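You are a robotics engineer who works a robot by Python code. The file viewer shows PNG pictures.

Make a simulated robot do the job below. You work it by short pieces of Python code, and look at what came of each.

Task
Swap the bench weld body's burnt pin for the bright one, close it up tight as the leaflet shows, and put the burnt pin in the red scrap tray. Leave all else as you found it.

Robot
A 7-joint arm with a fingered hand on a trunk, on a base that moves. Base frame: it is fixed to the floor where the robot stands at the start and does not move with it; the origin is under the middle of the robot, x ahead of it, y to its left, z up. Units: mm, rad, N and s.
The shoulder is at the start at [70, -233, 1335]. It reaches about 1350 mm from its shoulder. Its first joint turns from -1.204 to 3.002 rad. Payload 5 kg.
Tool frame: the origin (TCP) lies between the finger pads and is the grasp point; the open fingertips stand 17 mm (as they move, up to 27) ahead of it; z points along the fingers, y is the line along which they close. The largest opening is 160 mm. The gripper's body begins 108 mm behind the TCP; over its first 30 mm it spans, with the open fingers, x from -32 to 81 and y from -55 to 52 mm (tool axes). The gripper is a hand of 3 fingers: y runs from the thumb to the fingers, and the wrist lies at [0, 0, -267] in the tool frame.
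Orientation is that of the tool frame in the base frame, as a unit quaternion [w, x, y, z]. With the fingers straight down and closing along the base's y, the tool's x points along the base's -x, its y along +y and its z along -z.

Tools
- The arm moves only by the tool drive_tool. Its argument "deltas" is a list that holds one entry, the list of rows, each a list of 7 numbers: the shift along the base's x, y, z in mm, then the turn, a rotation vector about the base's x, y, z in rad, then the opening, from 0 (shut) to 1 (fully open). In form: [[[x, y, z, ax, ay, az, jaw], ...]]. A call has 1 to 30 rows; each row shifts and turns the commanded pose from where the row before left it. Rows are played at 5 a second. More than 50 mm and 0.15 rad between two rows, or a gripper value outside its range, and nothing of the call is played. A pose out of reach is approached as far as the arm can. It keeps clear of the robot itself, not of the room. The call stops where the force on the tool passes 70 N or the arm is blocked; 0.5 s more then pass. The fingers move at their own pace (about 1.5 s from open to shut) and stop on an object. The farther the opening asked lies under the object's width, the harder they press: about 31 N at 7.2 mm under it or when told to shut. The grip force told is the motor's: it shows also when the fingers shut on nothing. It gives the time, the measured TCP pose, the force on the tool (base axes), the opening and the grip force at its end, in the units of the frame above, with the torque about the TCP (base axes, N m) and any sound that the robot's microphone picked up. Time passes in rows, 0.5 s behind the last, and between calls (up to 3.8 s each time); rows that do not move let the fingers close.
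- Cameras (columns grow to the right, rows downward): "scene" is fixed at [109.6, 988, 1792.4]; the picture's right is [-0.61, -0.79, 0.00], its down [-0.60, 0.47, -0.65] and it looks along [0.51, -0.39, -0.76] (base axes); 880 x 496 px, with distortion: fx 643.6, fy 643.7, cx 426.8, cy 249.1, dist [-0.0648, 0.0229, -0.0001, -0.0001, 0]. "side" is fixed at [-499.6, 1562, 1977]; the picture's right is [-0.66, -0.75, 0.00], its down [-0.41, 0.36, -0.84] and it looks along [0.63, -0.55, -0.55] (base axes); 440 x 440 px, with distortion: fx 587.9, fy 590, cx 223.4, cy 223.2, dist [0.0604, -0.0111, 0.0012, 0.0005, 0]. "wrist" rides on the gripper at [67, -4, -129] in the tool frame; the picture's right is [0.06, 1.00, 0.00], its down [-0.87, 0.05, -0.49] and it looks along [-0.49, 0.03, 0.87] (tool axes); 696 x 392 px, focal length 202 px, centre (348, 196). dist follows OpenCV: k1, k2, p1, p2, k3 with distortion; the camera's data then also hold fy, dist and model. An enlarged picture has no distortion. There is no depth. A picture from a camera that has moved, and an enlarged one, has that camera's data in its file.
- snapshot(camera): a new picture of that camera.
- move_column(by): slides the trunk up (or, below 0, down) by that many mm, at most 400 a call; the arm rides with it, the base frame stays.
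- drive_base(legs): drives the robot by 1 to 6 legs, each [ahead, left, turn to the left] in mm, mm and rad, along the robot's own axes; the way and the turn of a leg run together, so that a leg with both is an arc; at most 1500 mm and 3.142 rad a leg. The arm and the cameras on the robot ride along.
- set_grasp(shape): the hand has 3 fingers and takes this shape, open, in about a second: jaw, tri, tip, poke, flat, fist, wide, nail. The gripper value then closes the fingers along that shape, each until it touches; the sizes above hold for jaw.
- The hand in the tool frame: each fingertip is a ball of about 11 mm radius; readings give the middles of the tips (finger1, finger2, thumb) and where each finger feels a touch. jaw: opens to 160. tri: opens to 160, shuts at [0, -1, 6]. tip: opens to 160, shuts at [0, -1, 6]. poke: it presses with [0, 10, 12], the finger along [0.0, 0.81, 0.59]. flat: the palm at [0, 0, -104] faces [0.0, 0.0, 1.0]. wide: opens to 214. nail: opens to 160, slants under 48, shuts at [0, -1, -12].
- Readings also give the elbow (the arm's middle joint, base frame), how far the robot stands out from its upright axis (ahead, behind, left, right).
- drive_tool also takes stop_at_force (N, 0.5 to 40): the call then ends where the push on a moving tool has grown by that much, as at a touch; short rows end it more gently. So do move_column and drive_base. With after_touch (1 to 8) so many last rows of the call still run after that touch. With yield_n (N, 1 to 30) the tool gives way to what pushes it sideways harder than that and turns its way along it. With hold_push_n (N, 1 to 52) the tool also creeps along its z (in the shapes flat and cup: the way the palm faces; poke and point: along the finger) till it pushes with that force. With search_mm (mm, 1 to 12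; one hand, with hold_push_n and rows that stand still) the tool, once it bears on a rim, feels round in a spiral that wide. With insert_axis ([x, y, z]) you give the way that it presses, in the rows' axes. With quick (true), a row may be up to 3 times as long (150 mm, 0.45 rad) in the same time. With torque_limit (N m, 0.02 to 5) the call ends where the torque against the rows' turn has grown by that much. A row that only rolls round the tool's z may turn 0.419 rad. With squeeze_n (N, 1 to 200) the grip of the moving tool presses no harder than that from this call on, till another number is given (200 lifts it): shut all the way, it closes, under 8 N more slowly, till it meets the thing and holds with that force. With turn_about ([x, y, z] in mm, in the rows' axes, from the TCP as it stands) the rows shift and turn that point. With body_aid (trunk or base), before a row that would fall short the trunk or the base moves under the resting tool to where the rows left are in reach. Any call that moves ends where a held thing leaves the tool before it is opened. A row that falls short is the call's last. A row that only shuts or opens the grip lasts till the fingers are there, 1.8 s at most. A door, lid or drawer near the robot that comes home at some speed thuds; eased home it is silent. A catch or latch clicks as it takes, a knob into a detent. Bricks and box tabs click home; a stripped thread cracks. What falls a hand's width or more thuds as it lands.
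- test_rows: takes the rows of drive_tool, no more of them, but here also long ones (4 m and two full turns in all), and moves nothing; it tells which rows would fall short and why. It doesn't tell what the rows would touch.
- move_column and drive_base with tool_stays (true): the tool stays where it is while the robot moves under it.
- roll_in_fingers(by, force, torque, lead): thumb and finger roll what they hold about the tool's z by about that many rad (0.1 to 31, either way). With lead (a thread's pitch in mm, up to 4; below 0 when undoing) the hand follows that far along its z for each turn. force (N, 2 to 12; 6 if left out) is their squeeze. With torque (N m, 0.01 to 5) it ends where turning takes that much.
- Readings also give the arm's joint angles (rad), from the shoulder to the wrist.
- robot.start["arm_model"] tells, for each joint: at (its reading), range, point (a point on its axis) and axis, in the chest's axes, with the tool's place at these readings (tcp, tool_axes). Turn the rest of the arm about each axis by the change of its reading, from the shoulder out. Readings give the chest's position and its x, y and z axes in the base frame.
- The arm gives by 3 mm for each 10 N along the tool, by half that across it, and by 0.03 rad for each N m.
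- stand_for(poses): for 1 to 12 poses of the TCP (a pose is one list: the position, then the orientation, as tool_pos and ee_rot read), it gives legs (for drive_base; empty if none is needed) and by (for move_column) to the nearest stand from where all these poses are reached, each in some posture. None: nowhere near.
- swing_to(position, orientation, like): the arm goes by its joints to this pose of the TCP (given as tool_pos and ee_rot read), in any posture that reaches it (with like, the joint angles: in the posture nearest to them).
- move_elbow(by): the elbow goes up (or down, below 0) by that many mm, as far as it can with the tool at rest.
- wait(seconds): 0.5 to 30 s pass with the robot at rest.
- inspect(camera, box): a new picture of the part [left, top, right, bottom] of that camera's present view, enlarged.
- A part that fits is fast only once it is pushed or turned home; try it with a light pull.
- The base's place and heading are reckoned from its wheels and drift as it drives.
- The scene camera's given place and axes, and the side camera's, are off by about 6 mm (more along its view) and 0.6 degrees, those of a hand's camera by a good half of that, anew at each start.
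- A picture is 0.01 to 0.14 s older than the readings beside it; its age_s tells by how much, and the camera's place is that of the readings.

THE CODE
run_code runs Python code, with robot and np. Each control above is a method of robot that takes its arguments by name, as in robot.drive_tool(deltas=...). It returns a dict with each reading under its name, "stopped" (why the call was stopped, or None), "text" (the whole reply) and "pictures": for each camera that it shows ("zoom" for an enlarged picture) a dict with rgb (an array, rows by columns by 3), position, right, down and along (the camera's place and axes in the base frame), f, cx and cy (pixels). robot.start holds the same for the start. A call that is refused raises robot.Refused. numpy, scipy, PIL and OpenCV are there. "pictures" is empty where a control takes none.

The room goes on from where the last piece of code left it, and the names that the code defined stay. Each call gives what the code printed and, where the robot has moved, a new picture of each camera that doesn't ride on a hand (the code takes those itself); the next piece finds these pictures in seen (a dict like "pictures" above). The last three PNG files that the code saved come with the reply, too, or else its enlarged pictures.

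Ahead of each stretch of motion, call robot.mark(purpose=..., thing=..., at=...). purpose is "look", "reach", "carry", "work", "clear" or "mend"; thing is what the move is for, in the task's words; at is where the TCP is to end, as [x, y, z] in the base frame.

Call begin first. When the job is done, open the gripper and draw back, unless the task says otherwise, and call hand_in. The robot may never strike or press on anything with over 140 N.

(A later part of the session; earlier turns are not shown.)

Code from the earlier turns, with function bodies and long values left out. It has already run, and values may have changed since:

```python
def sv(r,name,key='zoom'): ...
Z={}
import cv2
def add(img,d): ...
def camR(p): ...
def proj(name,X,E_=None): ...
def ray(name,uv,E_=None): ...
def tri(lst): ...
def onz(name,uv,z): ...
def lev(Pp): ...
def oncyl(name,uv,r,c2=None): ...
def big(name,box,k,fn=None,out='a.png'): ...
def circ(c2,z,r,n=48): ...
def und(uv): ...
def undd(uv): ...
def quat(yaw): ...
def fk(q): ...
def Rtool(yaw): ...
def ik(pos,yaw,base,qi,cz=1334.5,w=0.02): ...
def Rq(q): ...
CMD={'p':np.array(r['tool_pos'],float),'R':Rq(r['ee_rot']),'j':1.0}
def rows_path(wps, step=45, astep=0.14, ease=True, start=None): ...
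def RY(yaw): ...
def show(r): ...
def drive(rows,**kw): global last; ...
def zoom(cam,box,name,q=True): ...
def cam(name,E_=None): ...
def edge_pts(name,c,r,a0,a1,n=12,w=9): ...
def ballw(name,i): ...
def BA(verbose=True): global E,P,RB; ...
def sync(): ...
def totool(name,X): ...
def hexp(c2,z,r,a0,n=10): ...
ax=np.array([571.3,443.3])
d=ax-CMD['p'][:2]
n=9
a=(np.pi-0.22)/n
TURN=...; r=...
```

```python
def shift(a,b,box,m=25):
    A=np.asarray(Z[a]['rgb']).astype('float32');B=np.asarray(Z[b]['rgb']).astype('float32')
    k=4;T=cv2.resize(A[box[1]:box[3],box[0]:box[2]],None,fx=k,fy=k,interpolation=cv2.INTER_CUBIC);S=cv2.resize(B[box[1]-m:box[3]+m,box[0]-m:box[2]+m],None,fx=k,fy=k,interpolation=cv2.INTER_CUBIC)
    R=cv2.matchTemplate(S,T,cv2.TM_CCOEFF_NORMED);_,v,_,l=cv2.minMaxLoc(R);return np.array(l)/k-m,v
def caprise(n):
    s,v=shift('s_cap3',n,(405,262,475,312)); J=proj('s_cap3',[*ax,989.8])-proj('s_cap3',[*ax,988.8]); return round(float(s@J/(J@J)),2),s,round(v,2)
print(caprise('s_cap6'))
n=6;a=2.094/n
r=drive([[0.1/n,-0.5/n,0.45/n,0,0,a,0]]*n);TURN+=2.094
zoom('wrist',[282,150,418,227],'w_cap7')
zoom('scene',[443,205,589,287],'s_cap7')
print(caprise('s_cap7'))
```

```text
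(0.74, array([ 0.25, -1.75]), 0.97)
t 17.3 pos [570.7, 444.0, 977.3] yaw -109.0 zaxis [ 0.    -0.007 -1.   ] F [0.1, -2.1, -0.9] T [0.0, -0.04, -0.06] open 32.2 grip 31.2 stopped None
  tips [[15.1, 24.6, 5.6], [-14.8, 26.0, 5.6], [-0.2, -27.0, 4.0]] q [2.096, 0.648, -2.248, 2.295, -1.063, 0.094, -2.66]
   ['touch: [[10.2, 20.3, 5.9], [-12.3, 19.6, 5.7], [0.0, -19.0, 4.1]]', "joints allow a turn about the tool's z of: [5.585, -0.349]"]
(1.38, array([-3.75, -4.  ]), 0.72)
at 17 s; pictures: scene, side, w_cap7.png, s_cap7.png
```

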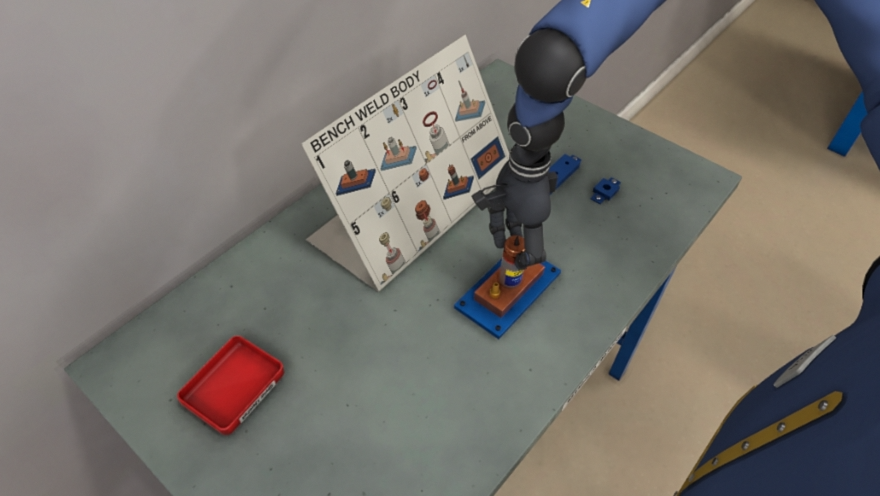

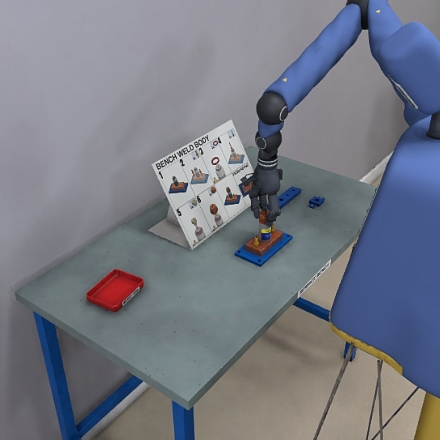

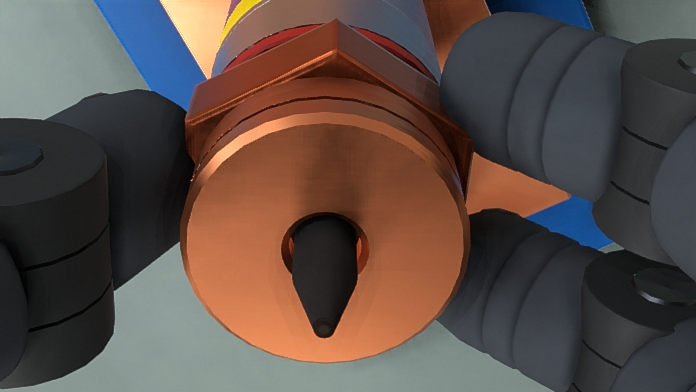

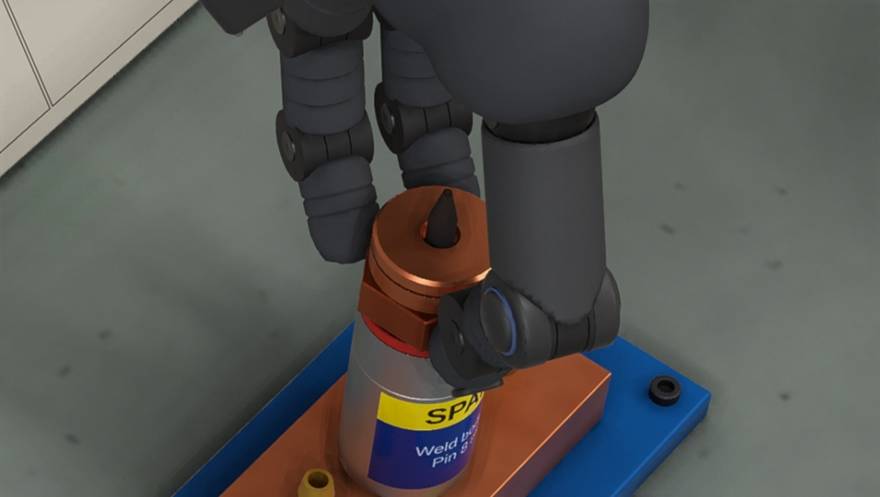

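```python
r=drive([[0,0,2.0,0,0,0,0]])
zoom('scene',[443,205,589,287],'s_cap8')
print(shift('s_cap7','s_cap8',(385,255,425,310)))
```

```text
t 17.8 pos [570.7, 443.9, 977.5] yaw -109.4 zaxis [ 0.    -0.007 -1.   ] F [-1.5, -0.5, -5.4] T [-0.03, -0.03, -0.01] open 31.9 grip 30.7 stopped None
  tips [[15.1, 24.6, 5.6], [-14.8, 26.0, 5.6], [-0.2, -27.0, 4.0]] q [2.08, 0.66, -2.225, 2.295, -1.082, 0.091, -2.658]
   ['touch: [[10.7, 20.4, 5.5], [-11.4, 18.9, 6.5], [0.3, -18.7, 3.9]]', "joints allow a turn about the tool's z of: [5.585, -0.349]"]
(array([0., 0.]), 0.9992300271987915)
at 18 s; pictures: scene, side, s_cap8.png
```

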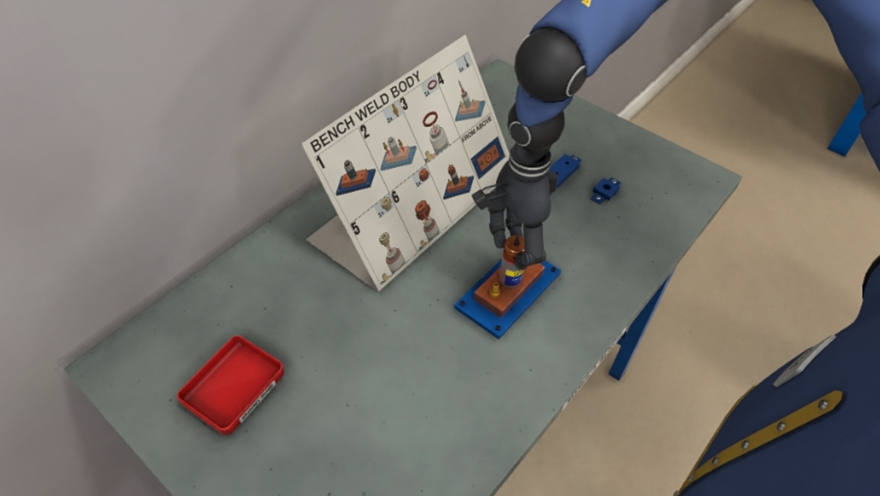

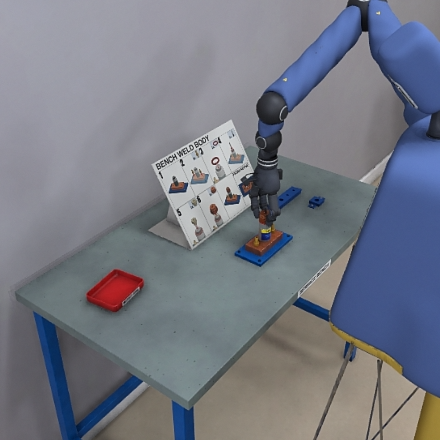

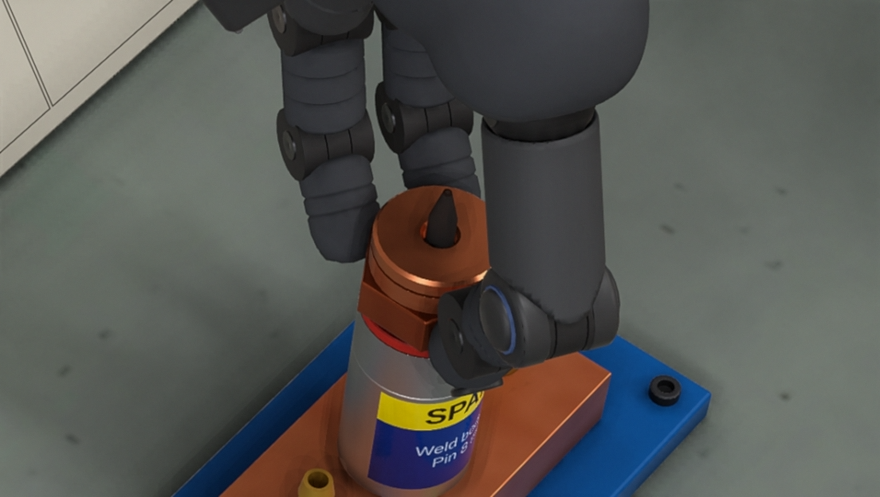

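```python
n=13
rows=[[0,0,-1,0,0,0,0.33],[0,0,0,0,0,0,0.33]]+[[0,0.3/n,10.35/n,0,0,-5.236/n,0.33]]*n
r=drive(rows)
zoom('wrist',[282,140,418,217],'w_cap9')
zoom('scene',[443,205,589,287],'s_cap9');print(caprise('s_cap9'))
```

```text
t 21.6 pos [572.8, 444.6, 989.1] yaw -49.4 zaxis [ 0.004 -0.002 -1.   ] F [0.4, 0.0, -0.6] T [0.01, -0.01, 0.02] open 51.2 grip 0.0 stopped None
  tips [[14.3, 37.4, 6.8], [-14.9, 37.1, 6.6], [0.2, -38.3, 5.3]] q [1.963, 0.728, -2.033, 2.293, -1.241, 0.086, 2.569]
   ["joints allow a turn about the tool's z of: [0.349, -5.585]"]
(1.25, array([ 0.25, -3.  ]), 0.99)
at 22 s; pictures: scene, side, w_cap9.png, s_cap9.png
```

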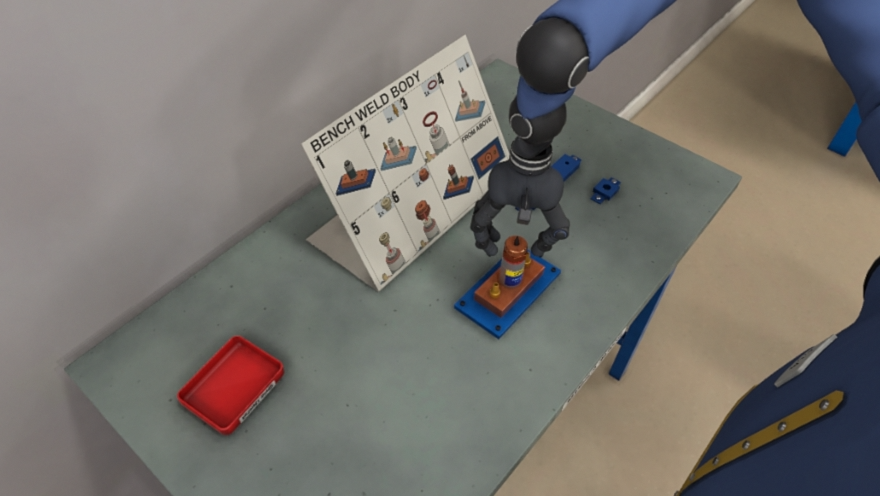

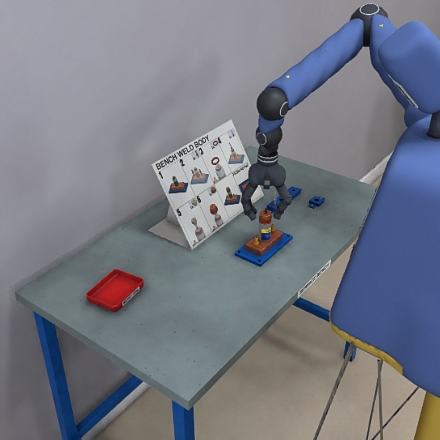

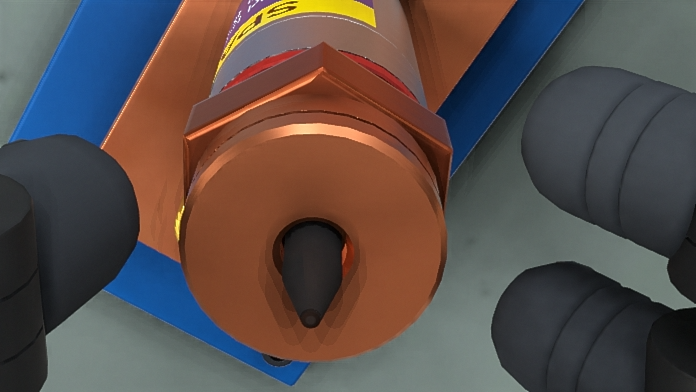

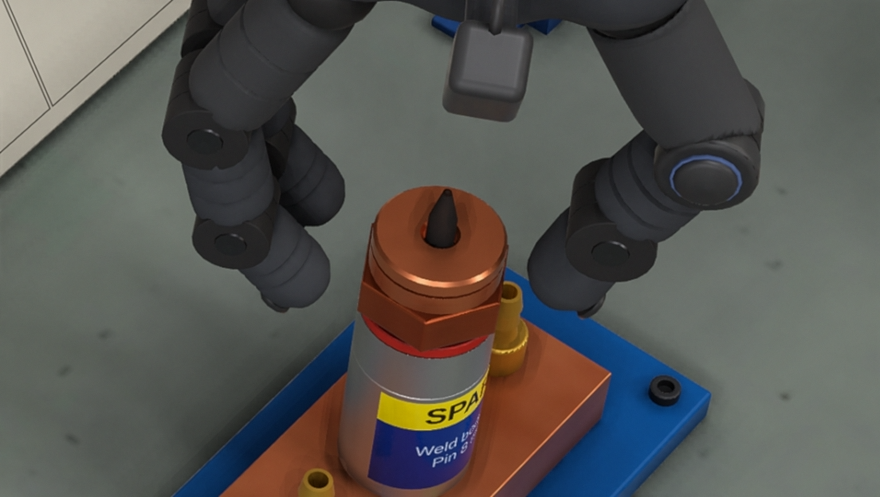

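```python
ax=np.array([571.7,443.4])
r=drive([[-1.1,-1.0,-0.7,0,0,0,0.26],[0,0,0,0,0,0,0.0]])
zoom('wrist',[282,140,418,217],'w_cap10')
if np.hypot(*r['wrist_force'][:2])<12:
    n=13
    r=drive([[0,0,1.25/n,0,0,5.236/n,0]]*n+[[0,0,2.0,0,0,0,0]]);TURN+=5.236
    zoom('wrist',[282,140,418,217],'w_cap11')
    zoom('scene',[443,205,589,287],'s_cap11');print(shift('s_cap7','s_cap11',(385,255,425,310)))
```

```text
t 23.2 pos [571.2, 444.0, 989.8] yaw -49.2 zaxis [ 0.007  0.001 -1.   ] F [0.2, 0.4, 0.9] T [0.08, -0.04, 0.03] open 30.9 grip 9.1 stopped None
  tips [[15.0, 23.9, 5.9], [-15.1, 25.5, 6.7], [-0.1, -27.8, 5.3]] q [1.963, 0.731, -2.033, 2.299, -1.241, 0.08, 2.566]
   ['touch: [[10.1, 20.5, 10.2], [-12.4, 18.6, 12.3], [-0.8, -17.8, 4.7]]', "joints allow a turn about the tool's z of: [0.349, -5.585]"]
t 26.6 pos [569.1, 444.9, 992.4] yaw -108.6 zaxis [-0.   -0.01 -1.  ] F [0.5, 3.9, -2.0] T [-0.16, -0.26, -0.03] open 28.0 grip 31.2 stopped None
  tips [[14.9, 21.4, 6.2], [-14.6, 21.0, 5.1], [-0.2, -25.2, 3.7]] q [2.093, 0.665, -2.206, 2.299, -1.101, 0.113, -2.663]
   ['touch: [[9.8, 15.7, 8.0], [-12.6, 18.2, 11.4], [-0.4, -17.2, 3.3]]', "joints allow a turn about the tool's z of: [5.585, -0.349]"]
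(array([ 0.25, -3.  ]), 0.980986475944519)
at 27 s; pictures: scene, side, w_cap10.png, w_cap11.png, s_cap11.png
```

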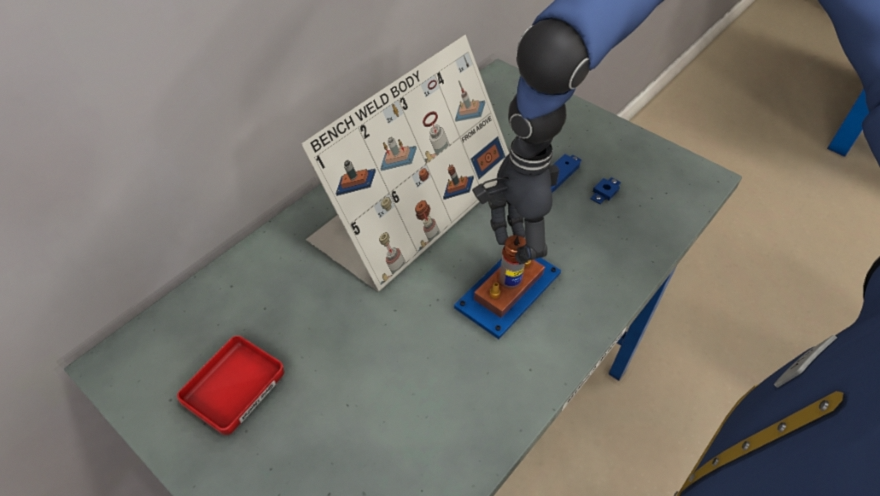

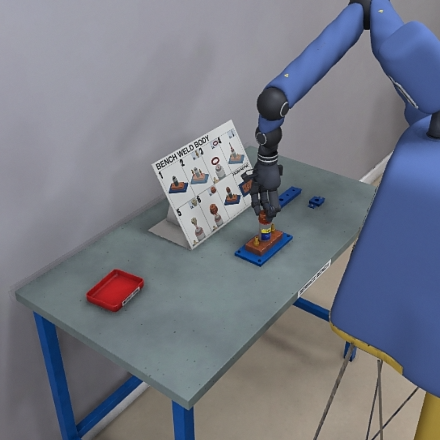

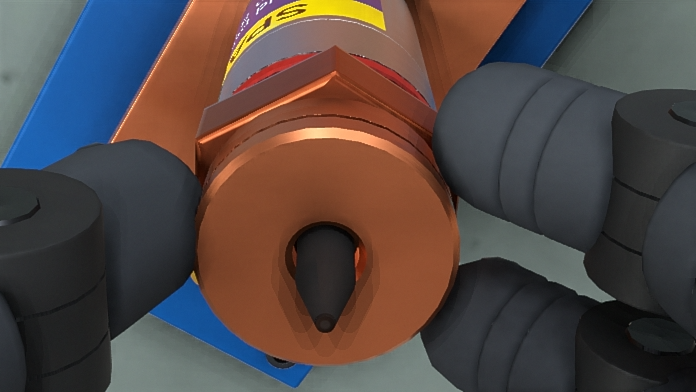

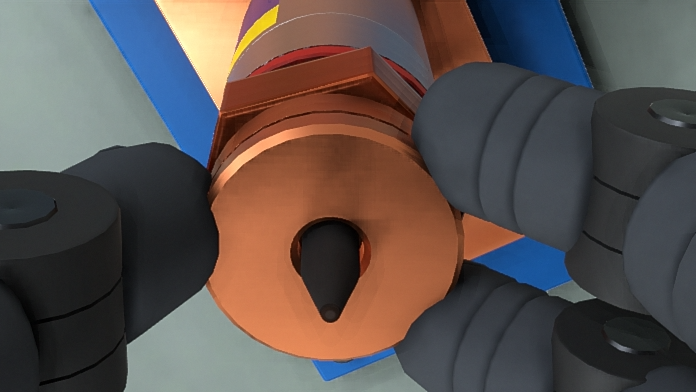

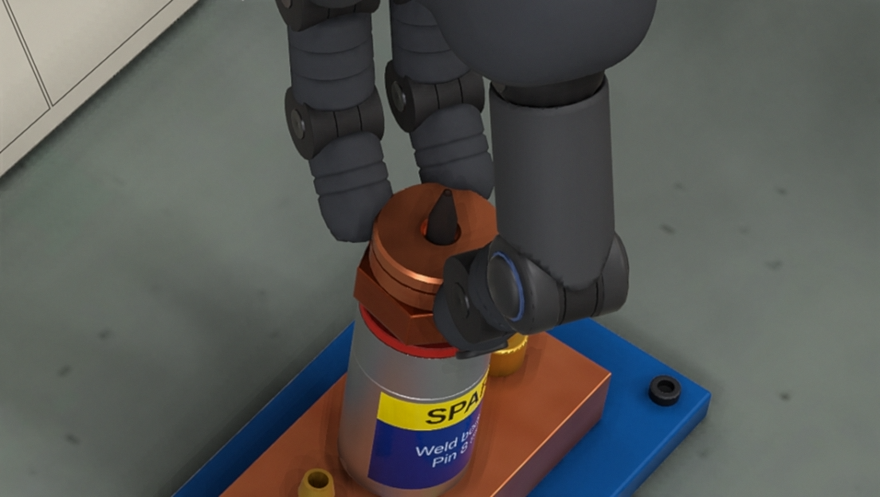

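```python
TURN-=np.radians(14.5)
r=drive([[0,0,2.0,0,0,0,0]])
zoom('scene',[443,205,589,287],'s_cap12');print(shift('s_cap11','s_cap12',(385,255,425,310)))
zoom('side',[228,185,302,259],'d_cap12')
```

```text
t 26.9 pos [569.0, 445.0, 992.6] yaw -108.8 zaxis [-0.   -0.01 -1.  ] F [0.1, 5.1, -5.5] T [-0.14, -0.22, -0.03] open 27.7 grip 31.0 stopped None
  tips [[14.9, 21.4, 6.2], [-14.6, 21.0, 5.1], [-0.2, -25.2, 3.7]] q [2.094, 0.667, -2.206, 2.3, -1.103, 0.113, -2.662]
   ['touch: [[10.0, 16.2, 9.3], [-12.0, 17.8, 13.1], [-0.3, -16.8, 3.7]]', "joints allow a turn about the tool's z of: [5.585, -0.349]"]
(array([0., 0.]), 0.9986101388931274)
at 27 s; pictures: scene, side, s_cap12.png, d_cap12.png
```

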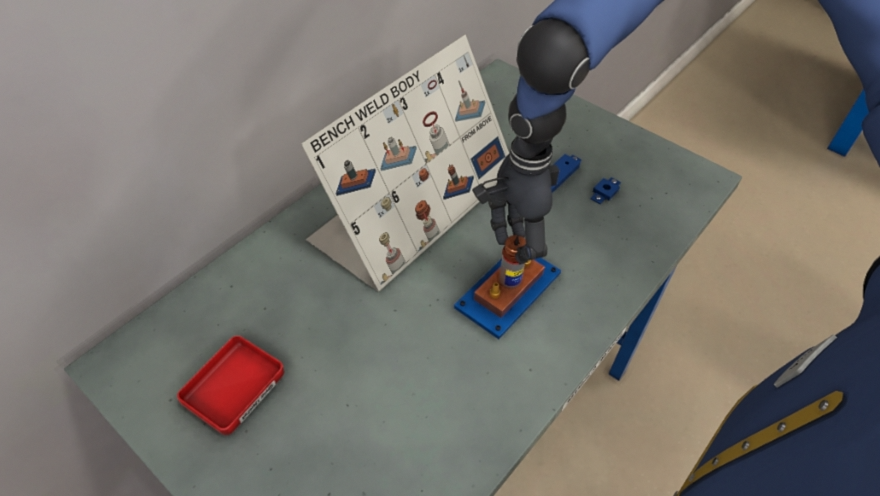

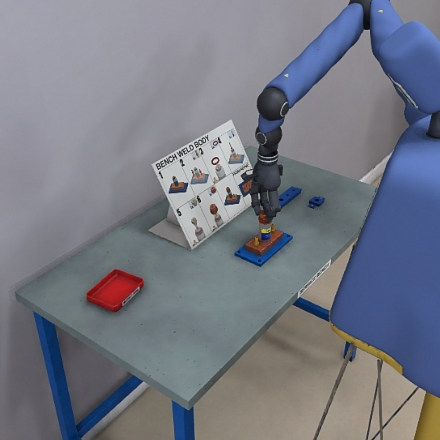

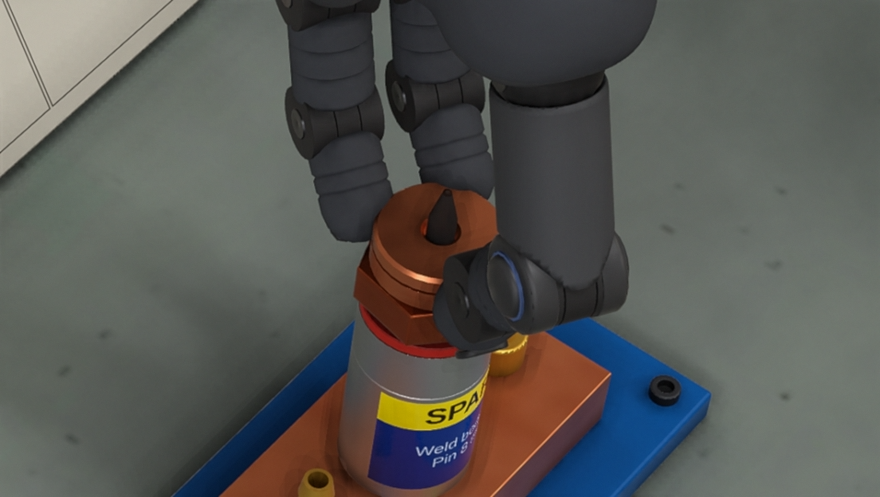

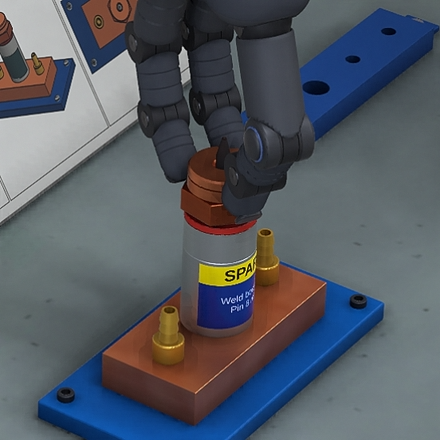

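```python
n=12;b=np.radians(284.2)
rows=[[0,0,-3.5,0,0,0,0.33],[0,0,0,0,0,0,0.33]]+[[0.4/n,0,0,0,0,-b/n,0.33]]*n+[[0,0,0,0,0,0,0.24],[0,0,0,0,0,0,0.0],[0,0,0,0,0,0,0.0],[0,0,0,0,0,0,0.0]]
r=drive(rows,squeeze_n=18)
zoom('wrist',[282,140,418,217],'w_cap13')
zoom('scene',[443,205,589,287],'s_cap13');print(caprise('s_cap13'))
```

```text
t 32.5 pos [569.2, 443.7, 992.4] yaw -33.2 zaxis [ 0.001  0.002 -1.   ] F [1.3, 1.6, 0.0] T [-0.03, 0.0, -0.05] open 30.0 grip 14.4 stopped None
  tips [[14.9, 21.4, 6.2], [-15.1, 23.0, 6.1], [-0.1, -28.7, 4.7]] q [1.969, 0.73, -2.042, 2.299, -1.232, 0.086, 2.286]
   ['mean force: [0.32, 0.81, 0.64]', 'touch: [[9.2, 14.6, 6.2], [-9.6, 15.6, 6.3], [-1.9, -19.6, 7.0]]', "joints allow a turn about the tool's z of: [0.698, -5.236]"]
(2.47, array([ 1.5 , -5.75]), 0.94)
at 33 s; pictures: scene, side, w_cap13.png, s_cap13.png
```

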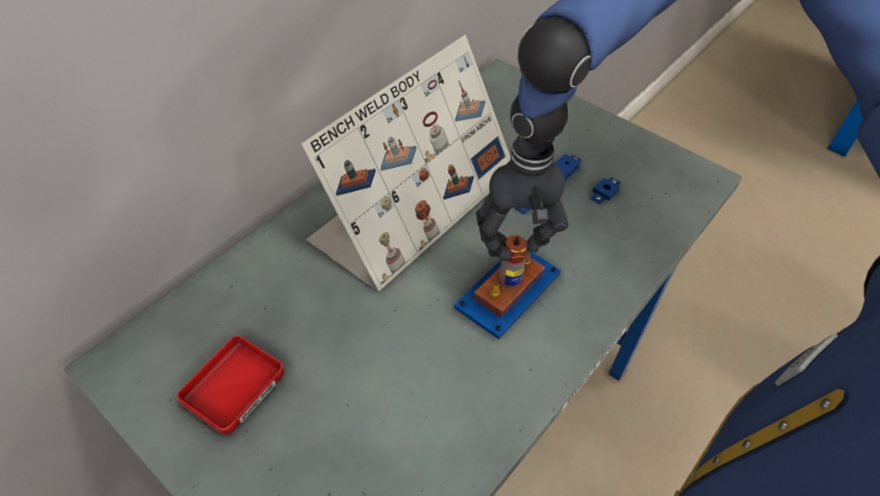

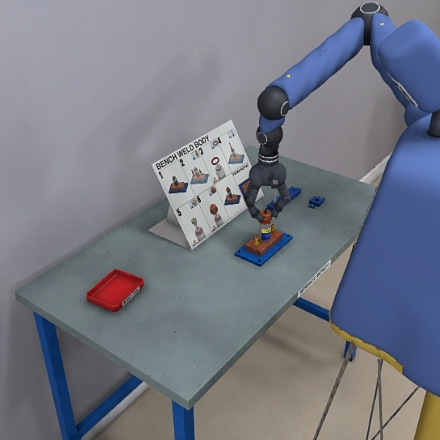

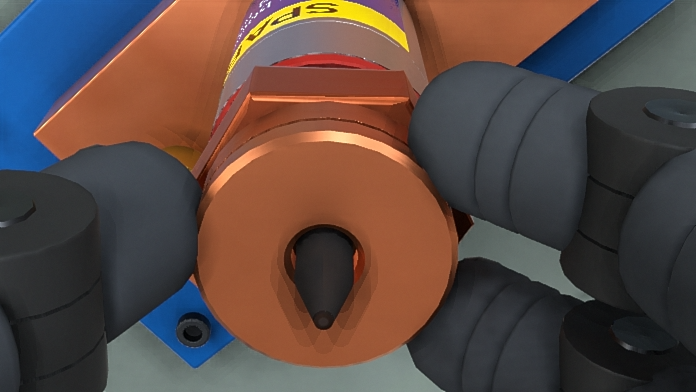

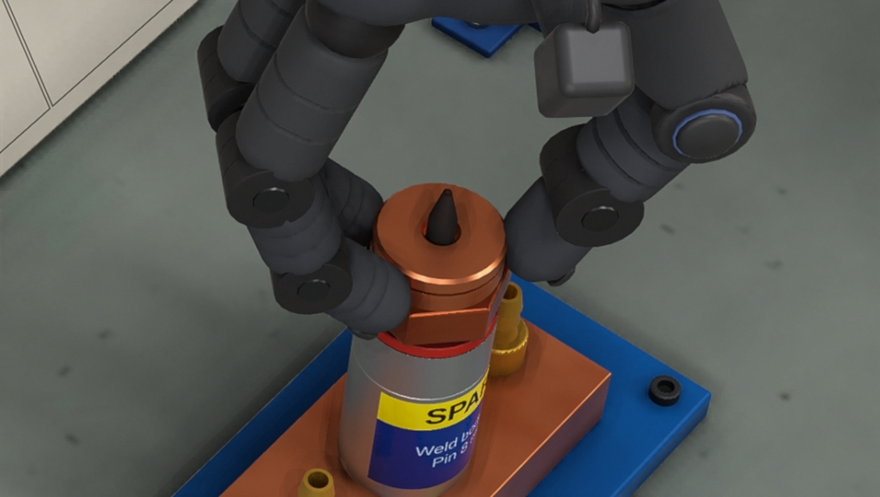

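```python
n=13;b=np.radians(295)
r=drive([[0,0,(1.23+1.0)/n,0,0,b/n,0]]*n+[[0,0,2.2,0,0,0,0]]);TURN+=b
zoom('wrist',[282,140,418,217],'w_cap14')
zoom('scene',[443,205,589,287],'s_cap14');print(shift('s_cap12','s_cap14',(385,205,425,285)))
zoom('side',[228,185,302,259],'d_cap14')
```

```text
t 36.0 pos [570.9, 443.4, 993.6] yaw -98.0 zaxis [ 0.003 -0.    -1.   ] F [4.0, 3.7, -8.1] T [0.0, -0.02, -0.07] open 27.8 grip 18.1 stopped None
  tips [[14.9, 21.4, 6.2], [-15.1, 21.8, 5.6], [0.5, -27.2, 4.5]] q [2.101, 0.67, -2.208, 2.302, -1.096, 0.115, -2.85]
   ['touch: [[8.8, 14.8, 6.3], [-10.2, 16.6, 6.2], [-1.8, -17.9, 3.9]]', "joints allow a turn about the tool's z of: [5.76, -0.175]"]
(array([ 0.75, -2.75]), 0.9872502088546753)
at 36 s; pictures: scene, side, w_cap14.png, s_cap14.png, d_cap14.png
```

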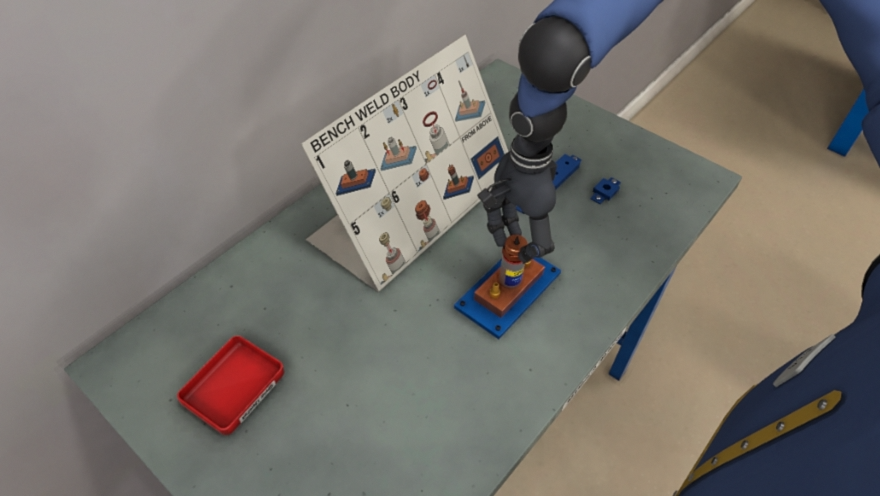

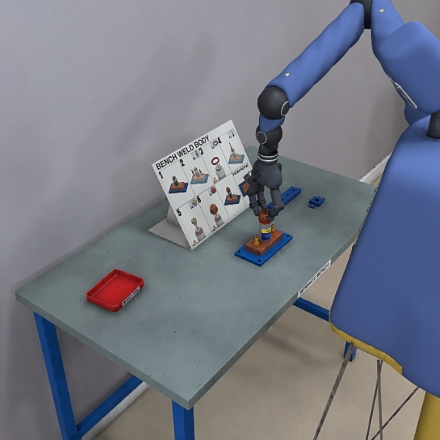

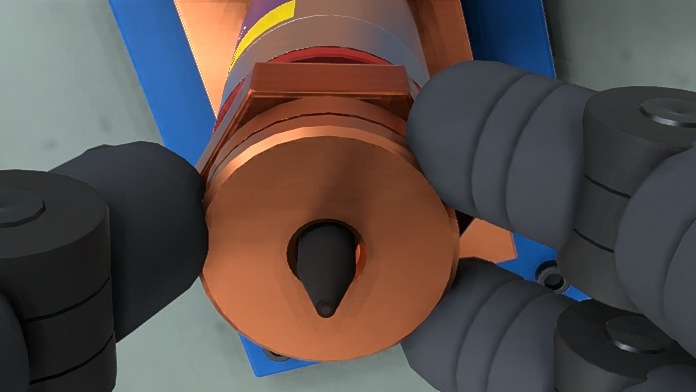

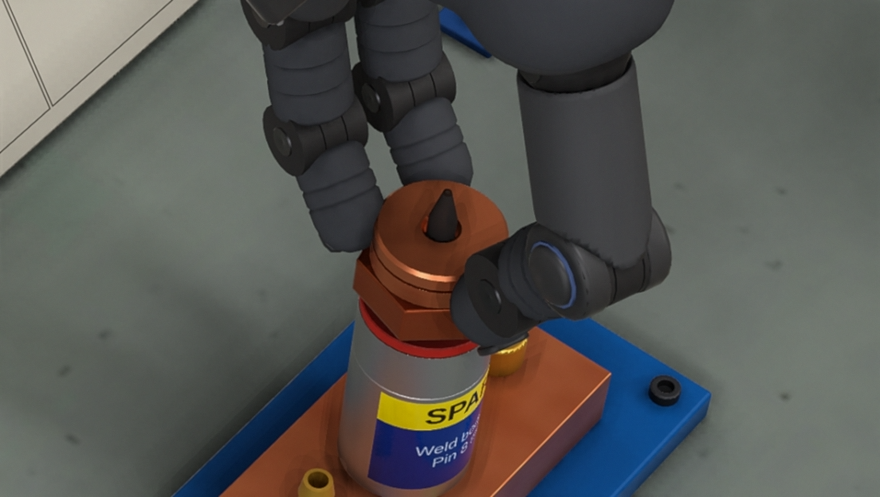

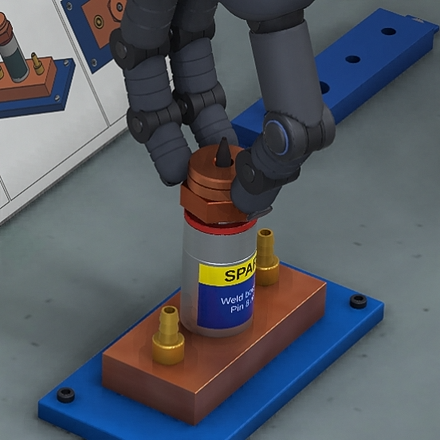

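```python
def stroke_off(tag,dxy=(0,0)):
    global TURN
    n=13;b=np.radians(300)
    rows=[[0,0,-3.2,0,0,0,0.33],[0,0,0,0,0,0,0.33]]+[[dxy[0]/n,dxy[1]/n,0,0,0,-b/n,0.33]]*n+[[0,0,0,0,0,0,0.24],[0,0,0,0,0,0,0.0],[0,0,0,0,0,0,0.0],[0,0,0,0,0,0,0.0]]
    r=drive(rows,squeeze_n=18)
    zoom('scene',[443,205,589,287],'s_capA'+tag);print(caprise('s_capA'+tag))
    if np.hypot(*r['wrist_force'][:2])>10 or r['grasp_force']<8: return
    r=drive([[0,0,(1.25+1.0)/n,0,0,b/n,0]]*n+[[0,0,2.2,0,0,0,0]]);TURN+=b
    zoom('wrist',[282,140,418,217],'w_cap'+tag)
    zoom('scene',[443,205,589,287],'s_cap'+tag);print(shift('s_cap14','s_cap'+tag,(385,205,425,285)))
    zoom('side',[228,185,302,259],'d_cap'+tag)
stroke_off('15',(0.3,0.2))
```

```text
t 41.8 pos [570.4, 442.9, 992.6] yaw -38.1 zaxis [ 0.006 -0.002 -1.   ] F [-0.7, 0.6, 0.0] T [-0.03, 0.03, 0.0] open 27.9 grip 12.8 stopped None
  tips [[15.4, 22.3, 5.8], [-15.5, 22.8, 6.1], [-0.2, -26.8, 5.2]] q [1.972, 0.73, -2.032, 2.299, -1.244, 0.093, 2.375]
   ['mean force: [0.25, 0.34, 0.81]', 'touch: [[8.9, 15.8, 6.6], [-9.6, 17.1, 6.2], [-2.2, -19.0, 6.1]]', "joints allow a turn about the tool's z of: [0.524, -5.411]"]
(3.72, array([ 1.75, -8.75]), 0.96)
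t 45.2 pos [571.0, 444.5, 994.3] yaw -97.9 zaxis [-0.001  0.002 -1.   ] F [2.9, 3.2, -7.9] T [0.01, -0.04, -0.01] open 27.1 grip 17.9 stopped None
  tips [[14.6, 20.2, 6.0], [-14.9, 21.0, 6.4], [-0.1, -27.3, 4.0]] q [2.096, 0.674, -2.203, 2.302, -1.1, 0.113, -2.857]
   ['touch: [[10.1, 16.1, 6.1], [-10.7, 16.4, 5.6], [-2.0, -18.6, 5.3]]', "joints allow a turn about the tool's z of: [5.76, -0.175]"]
(array([ 0.5, -3. ]), 0.9956116080284119)
at 45 s; pictures: scene, side, w_cap15.png, s_cap15.png, d_cap15.png
```

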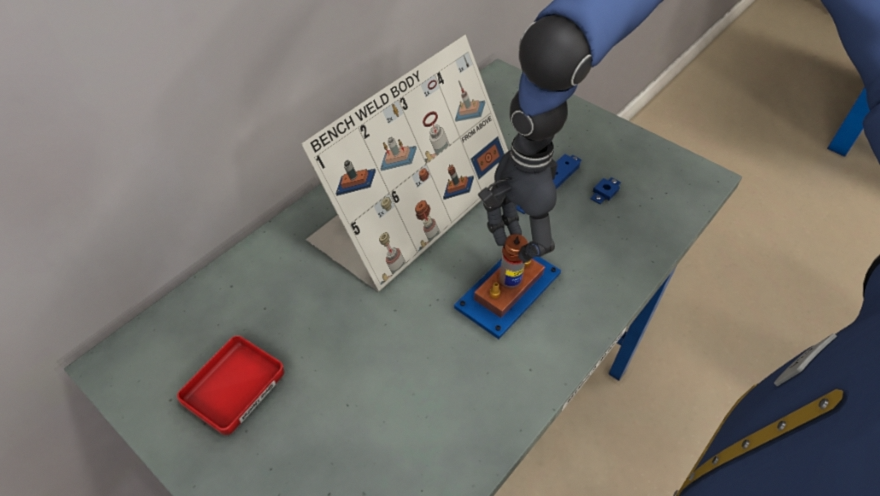

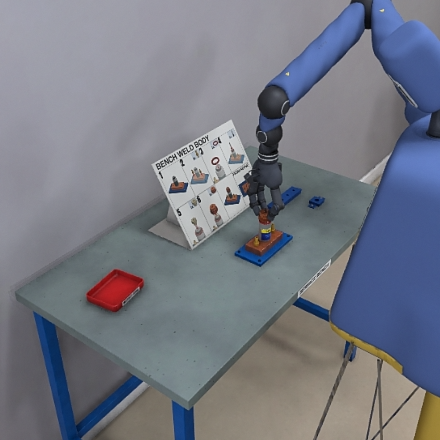

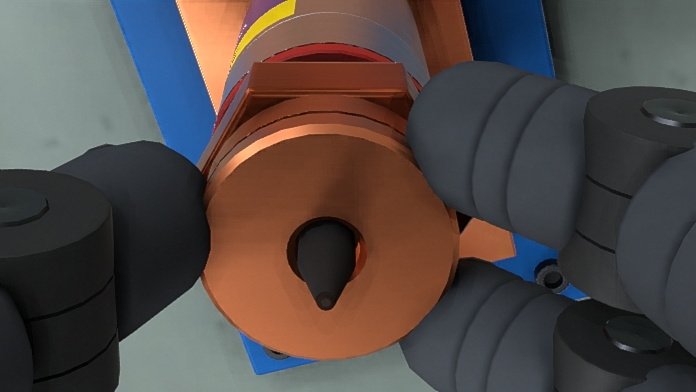

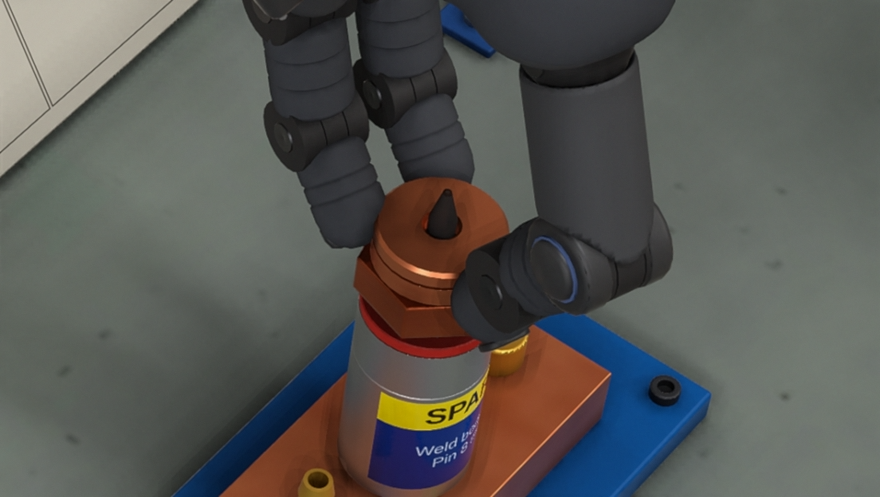

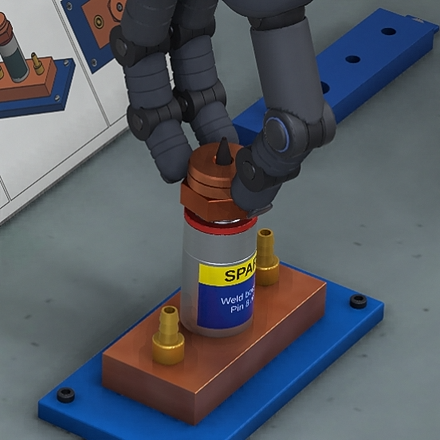

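```python
stroke_off('16',(0.2,0.2))
```

```text
t 50.9 pos [571.3, 443.8, 994.2] yaw -38.4 zaxis [ 0.007 -0.005 -1.   ] F [-0.1, 1.7, -0.2] T [-0.02, 0.01, 0.0] open 29.1 grip 18.0 stopped None
  tips [[15.4, 21.7, 5.7], [-14.9, 21.0, 6.4], [-0.1, -27.3, 4.0]] q [1.97, 0.728, -2.033, 2.3, -1.244, 0.087, 2.381]
   ['mean force: [0.61, 0.13, 0.34]', 'touch: [[10.2, 16.1, 6.4], [-10.2, 15.4, 5.9], [-2.2, -18.8, 5.1]]', "joints allow a turn about the tool's z of: [0.524, -5.411]"]
(4.92, array([  2.75, -11.5 ]), 0.96)
t 54.5 pos [571.5, 443.3, 998.9] yaw -98.4 zaxis [ 0.001 -0.002 -1.   ] F [0.2, 1.0, -1.1] T [0.0, 0.0, 0.03] open 26.9 grip 17.9 stopped None
  tips [[14.1, 21.5, 5.3], [-14.9, 21.0, 6.4], [-0.1, -27.3, 4.0]] q [2.107, 0.675, -2.204, 2.304, -1.1, 0.124, -2.848]
   ['touch: [[10.6, 14.7, 5.9], [-9.5, 15.5, 7.0], [-1.1, -18.4, 5.4]]', "joints allow a turn about the tool's z of: [5.76, -0.175]"]
(array([  7.25, -14.  ]), 0.9863499999046326)
at 55 s; pictures: scene, side, w_cap16.png, s_cap16.png, d_cap16.png
```

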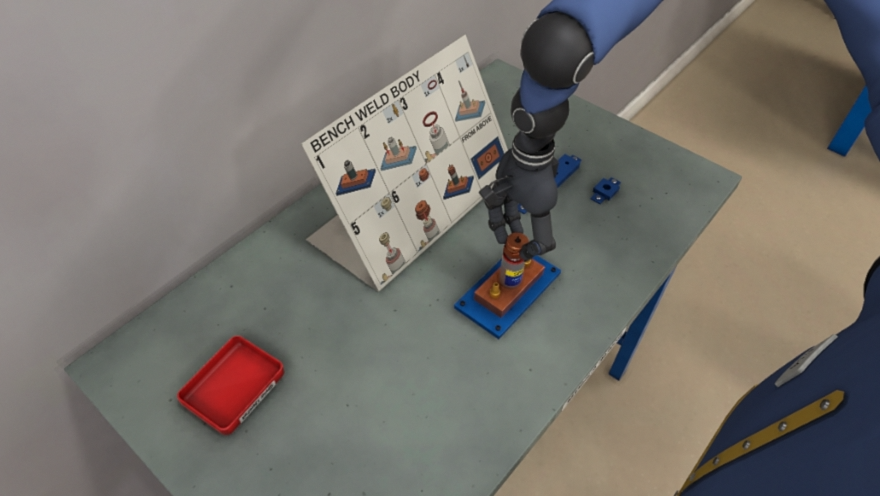

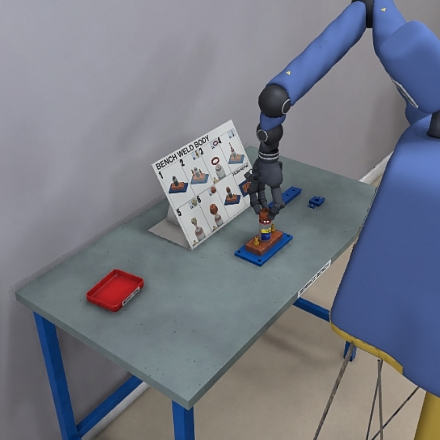

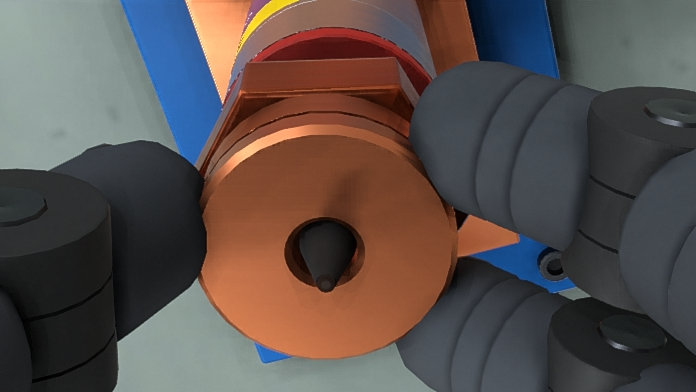

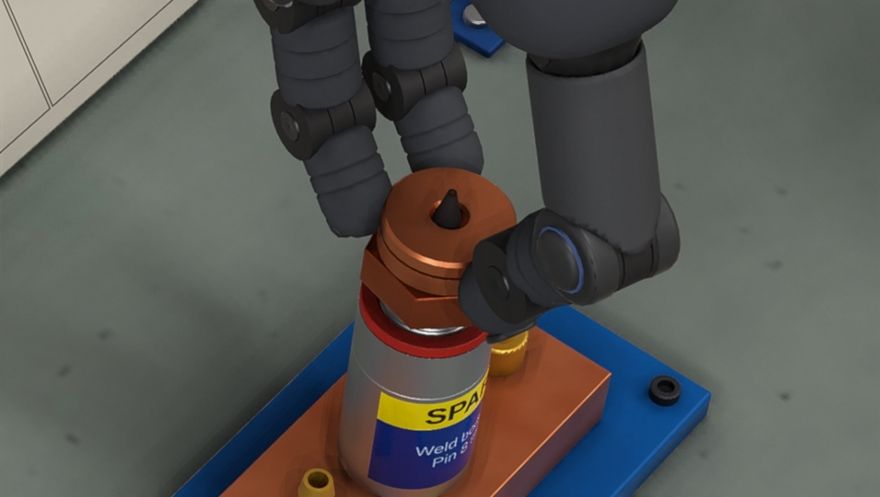

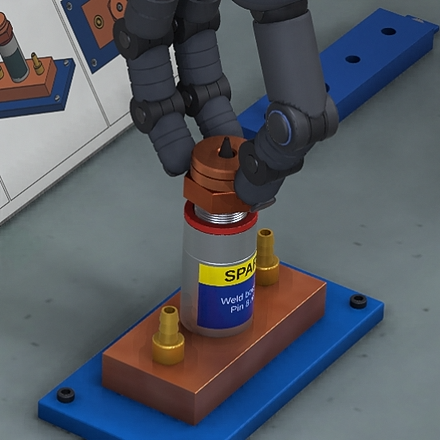

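```python
print('turn',np.degrees(TURN))
sync()
CAPP=np.array([530.,255.]); YC=np.radians(191)
robot.mark(purpose='carry',thing='copper cap to the bench',at=[530,255,887.5])
p=CMD['p'].copy();R0=CMD['R']
rows=rows_path([(p+[0.5,0.6,8],R0,0,8),(p+[0.5,0.6,22],R0,0,14),(p+[0.5,0.6,52],R0,0,15),((562,400,1058),RY(np.radians(245)),0),((540,300,1000),RY(np.radians(212)),0),((531,260,935),RY(YC),0,35),((530,255,897),RY(YC),0,20)])
print(len(rows),robot.test_rows(deltas=[rows])['text'])
r=drive(rows)
zoom('scene',[443,205,589,287],'s_sl0')
zoom('side',[228,185,302,259],'d_sl0')
zoom('side',[262,190,336,264],'d_put0')
```

```text
turn 1480.4780638308935
18 every row is in reach
fingertips at the last pose, as now bent (base frame): [[548.0, 237.0, 891.0], [518.0, 231.0, 891.0], [524.0, 282.0, 893.0]]
t 58.6 pos [529.9, 253.8, 896.3] yaw -168.9 zaxis [-0.008 -0.003 -1.   ] F [0.2, 0.1, -1.6] T [-0.01, -0.01, 0.0] open 28.2 grip 17.8 stopped None
  tips [[14.1, 21.5, 5.3], [-14.3, 22.4, 5.0], [-0.1, -27.3, 4.0]] q [1.955, 1.115, -2.265, 2.368, -1.215, -0.124, -1.969]
   ['touch: [[9.8, 15.0, 5.8], [-10.0, 16.4, 6.3], [-0.9, -18.0, 4.9]]', "joints allow a turn about the tool's z of: [4.887, -0.873]"]
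at 59 s; pictures: scene, side, s_sl0.png, d_sl0.png, d_put0.png
```

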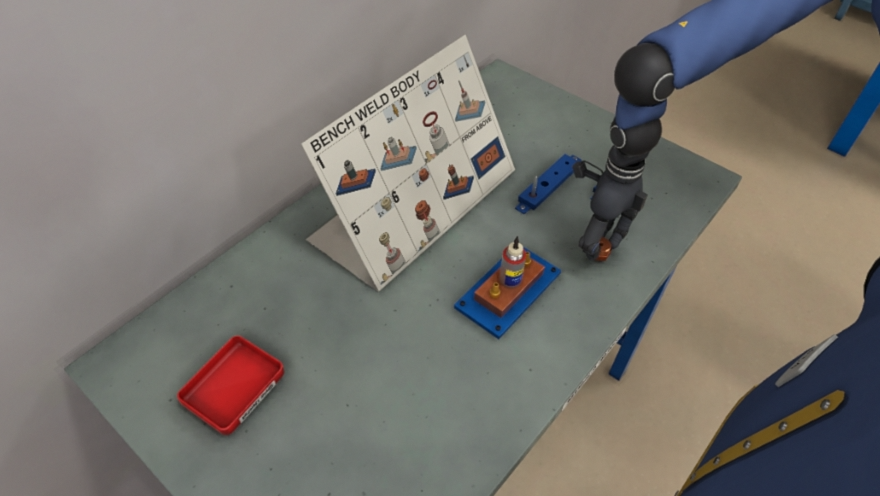

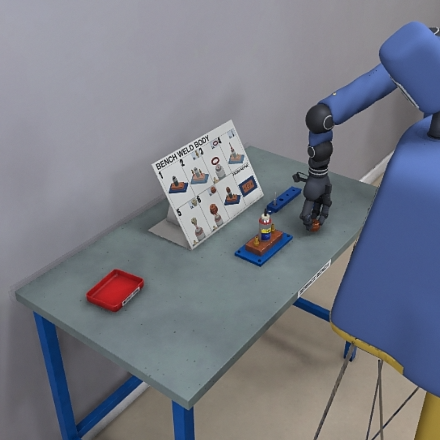

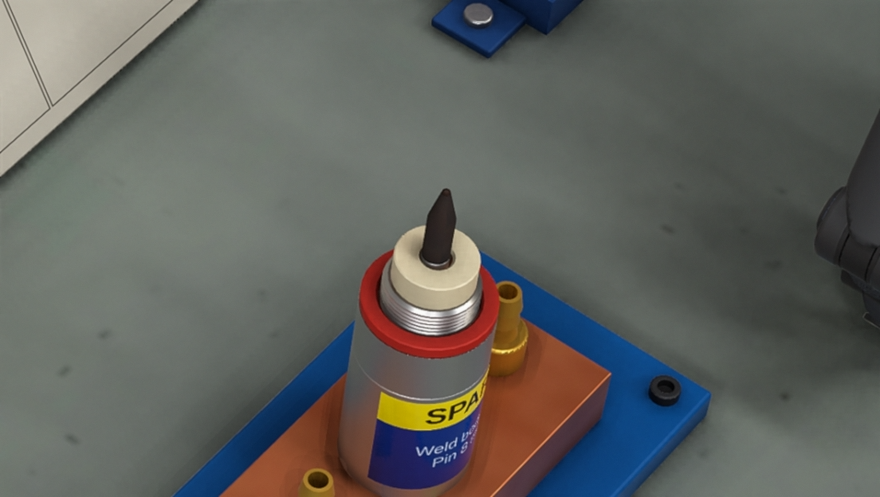

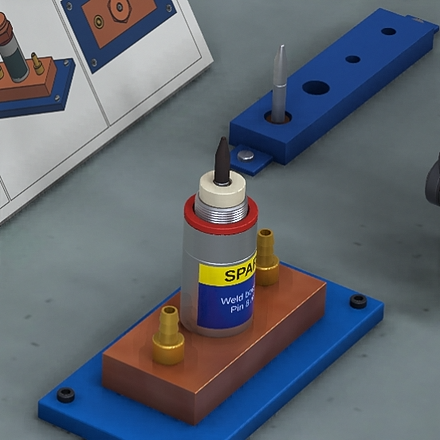

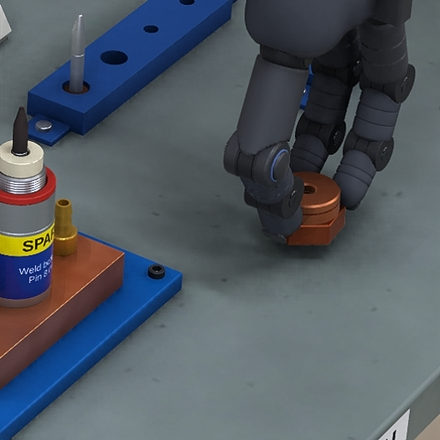

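```python
r=drive([[0,0,-3,0,0,0,0]]*2+[[0,0,-1.5,0,0,0,0]]*6,stop_at_force=3)
zoom('wrist',[282,140,418,217],'w_put1')
AXI=np.array([571.8,443.0])  # axis as the fixed cameras see it
print('sleeve top',tri([('s_sl0',(437,258)),('d_sl0',(222,181))]))
ov=[(circ(AXI,979,12),(0,255,0)),(circ(AXI,971,12),(0,255,255)),(circ(AXI,971,14.5),(255,0,255)),(circ(AXI,963,19),(255,255,0))]
big('s_sl0',[340,170,540,380],4.5,ov,'a.png');big('d_sl0',[170,125,280,250],8,ov,'b.png');
```

```text
t 60.8 pos [529.6, 254.5, 885.0] yaw -168.9 zaxis [-0.008 -0.003 -1.   ] F [0.2, 0.4, -0.1] T [-0.04, -0.04, 0.0] open 28.5 grip 18.0 stopped stopped in row 8: the force on the tool changed by as much as was asked; the commanded pose now lies on the row's line, as far along as the tool got
  tips [[14.1, 21.5, 5.3], [-15.6, 22.3, 5.7], [-0.1, -25.9, 3.9]] q [1.887, 1.127, -2.217, 2.358, -1.227, -0.152, -1.983]
   ['touch: [[9.6, 15.4, 5.7], [-10.2, 16.7, 5.9], [-0.8, -17.9, 3.7]]', "joints allow a turn about the tool's z of: [4.887, -0.873]", "stopped in row 8: the force on the tool changed by as much as was asked; the commanded pose now lies on the row's line, as far along as the tool got"]
sleeve top [570.64288484 444.3025013  981.91204899]
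at 61 s; pictures: scene, side, w_put1.png, a.png, b.png
```

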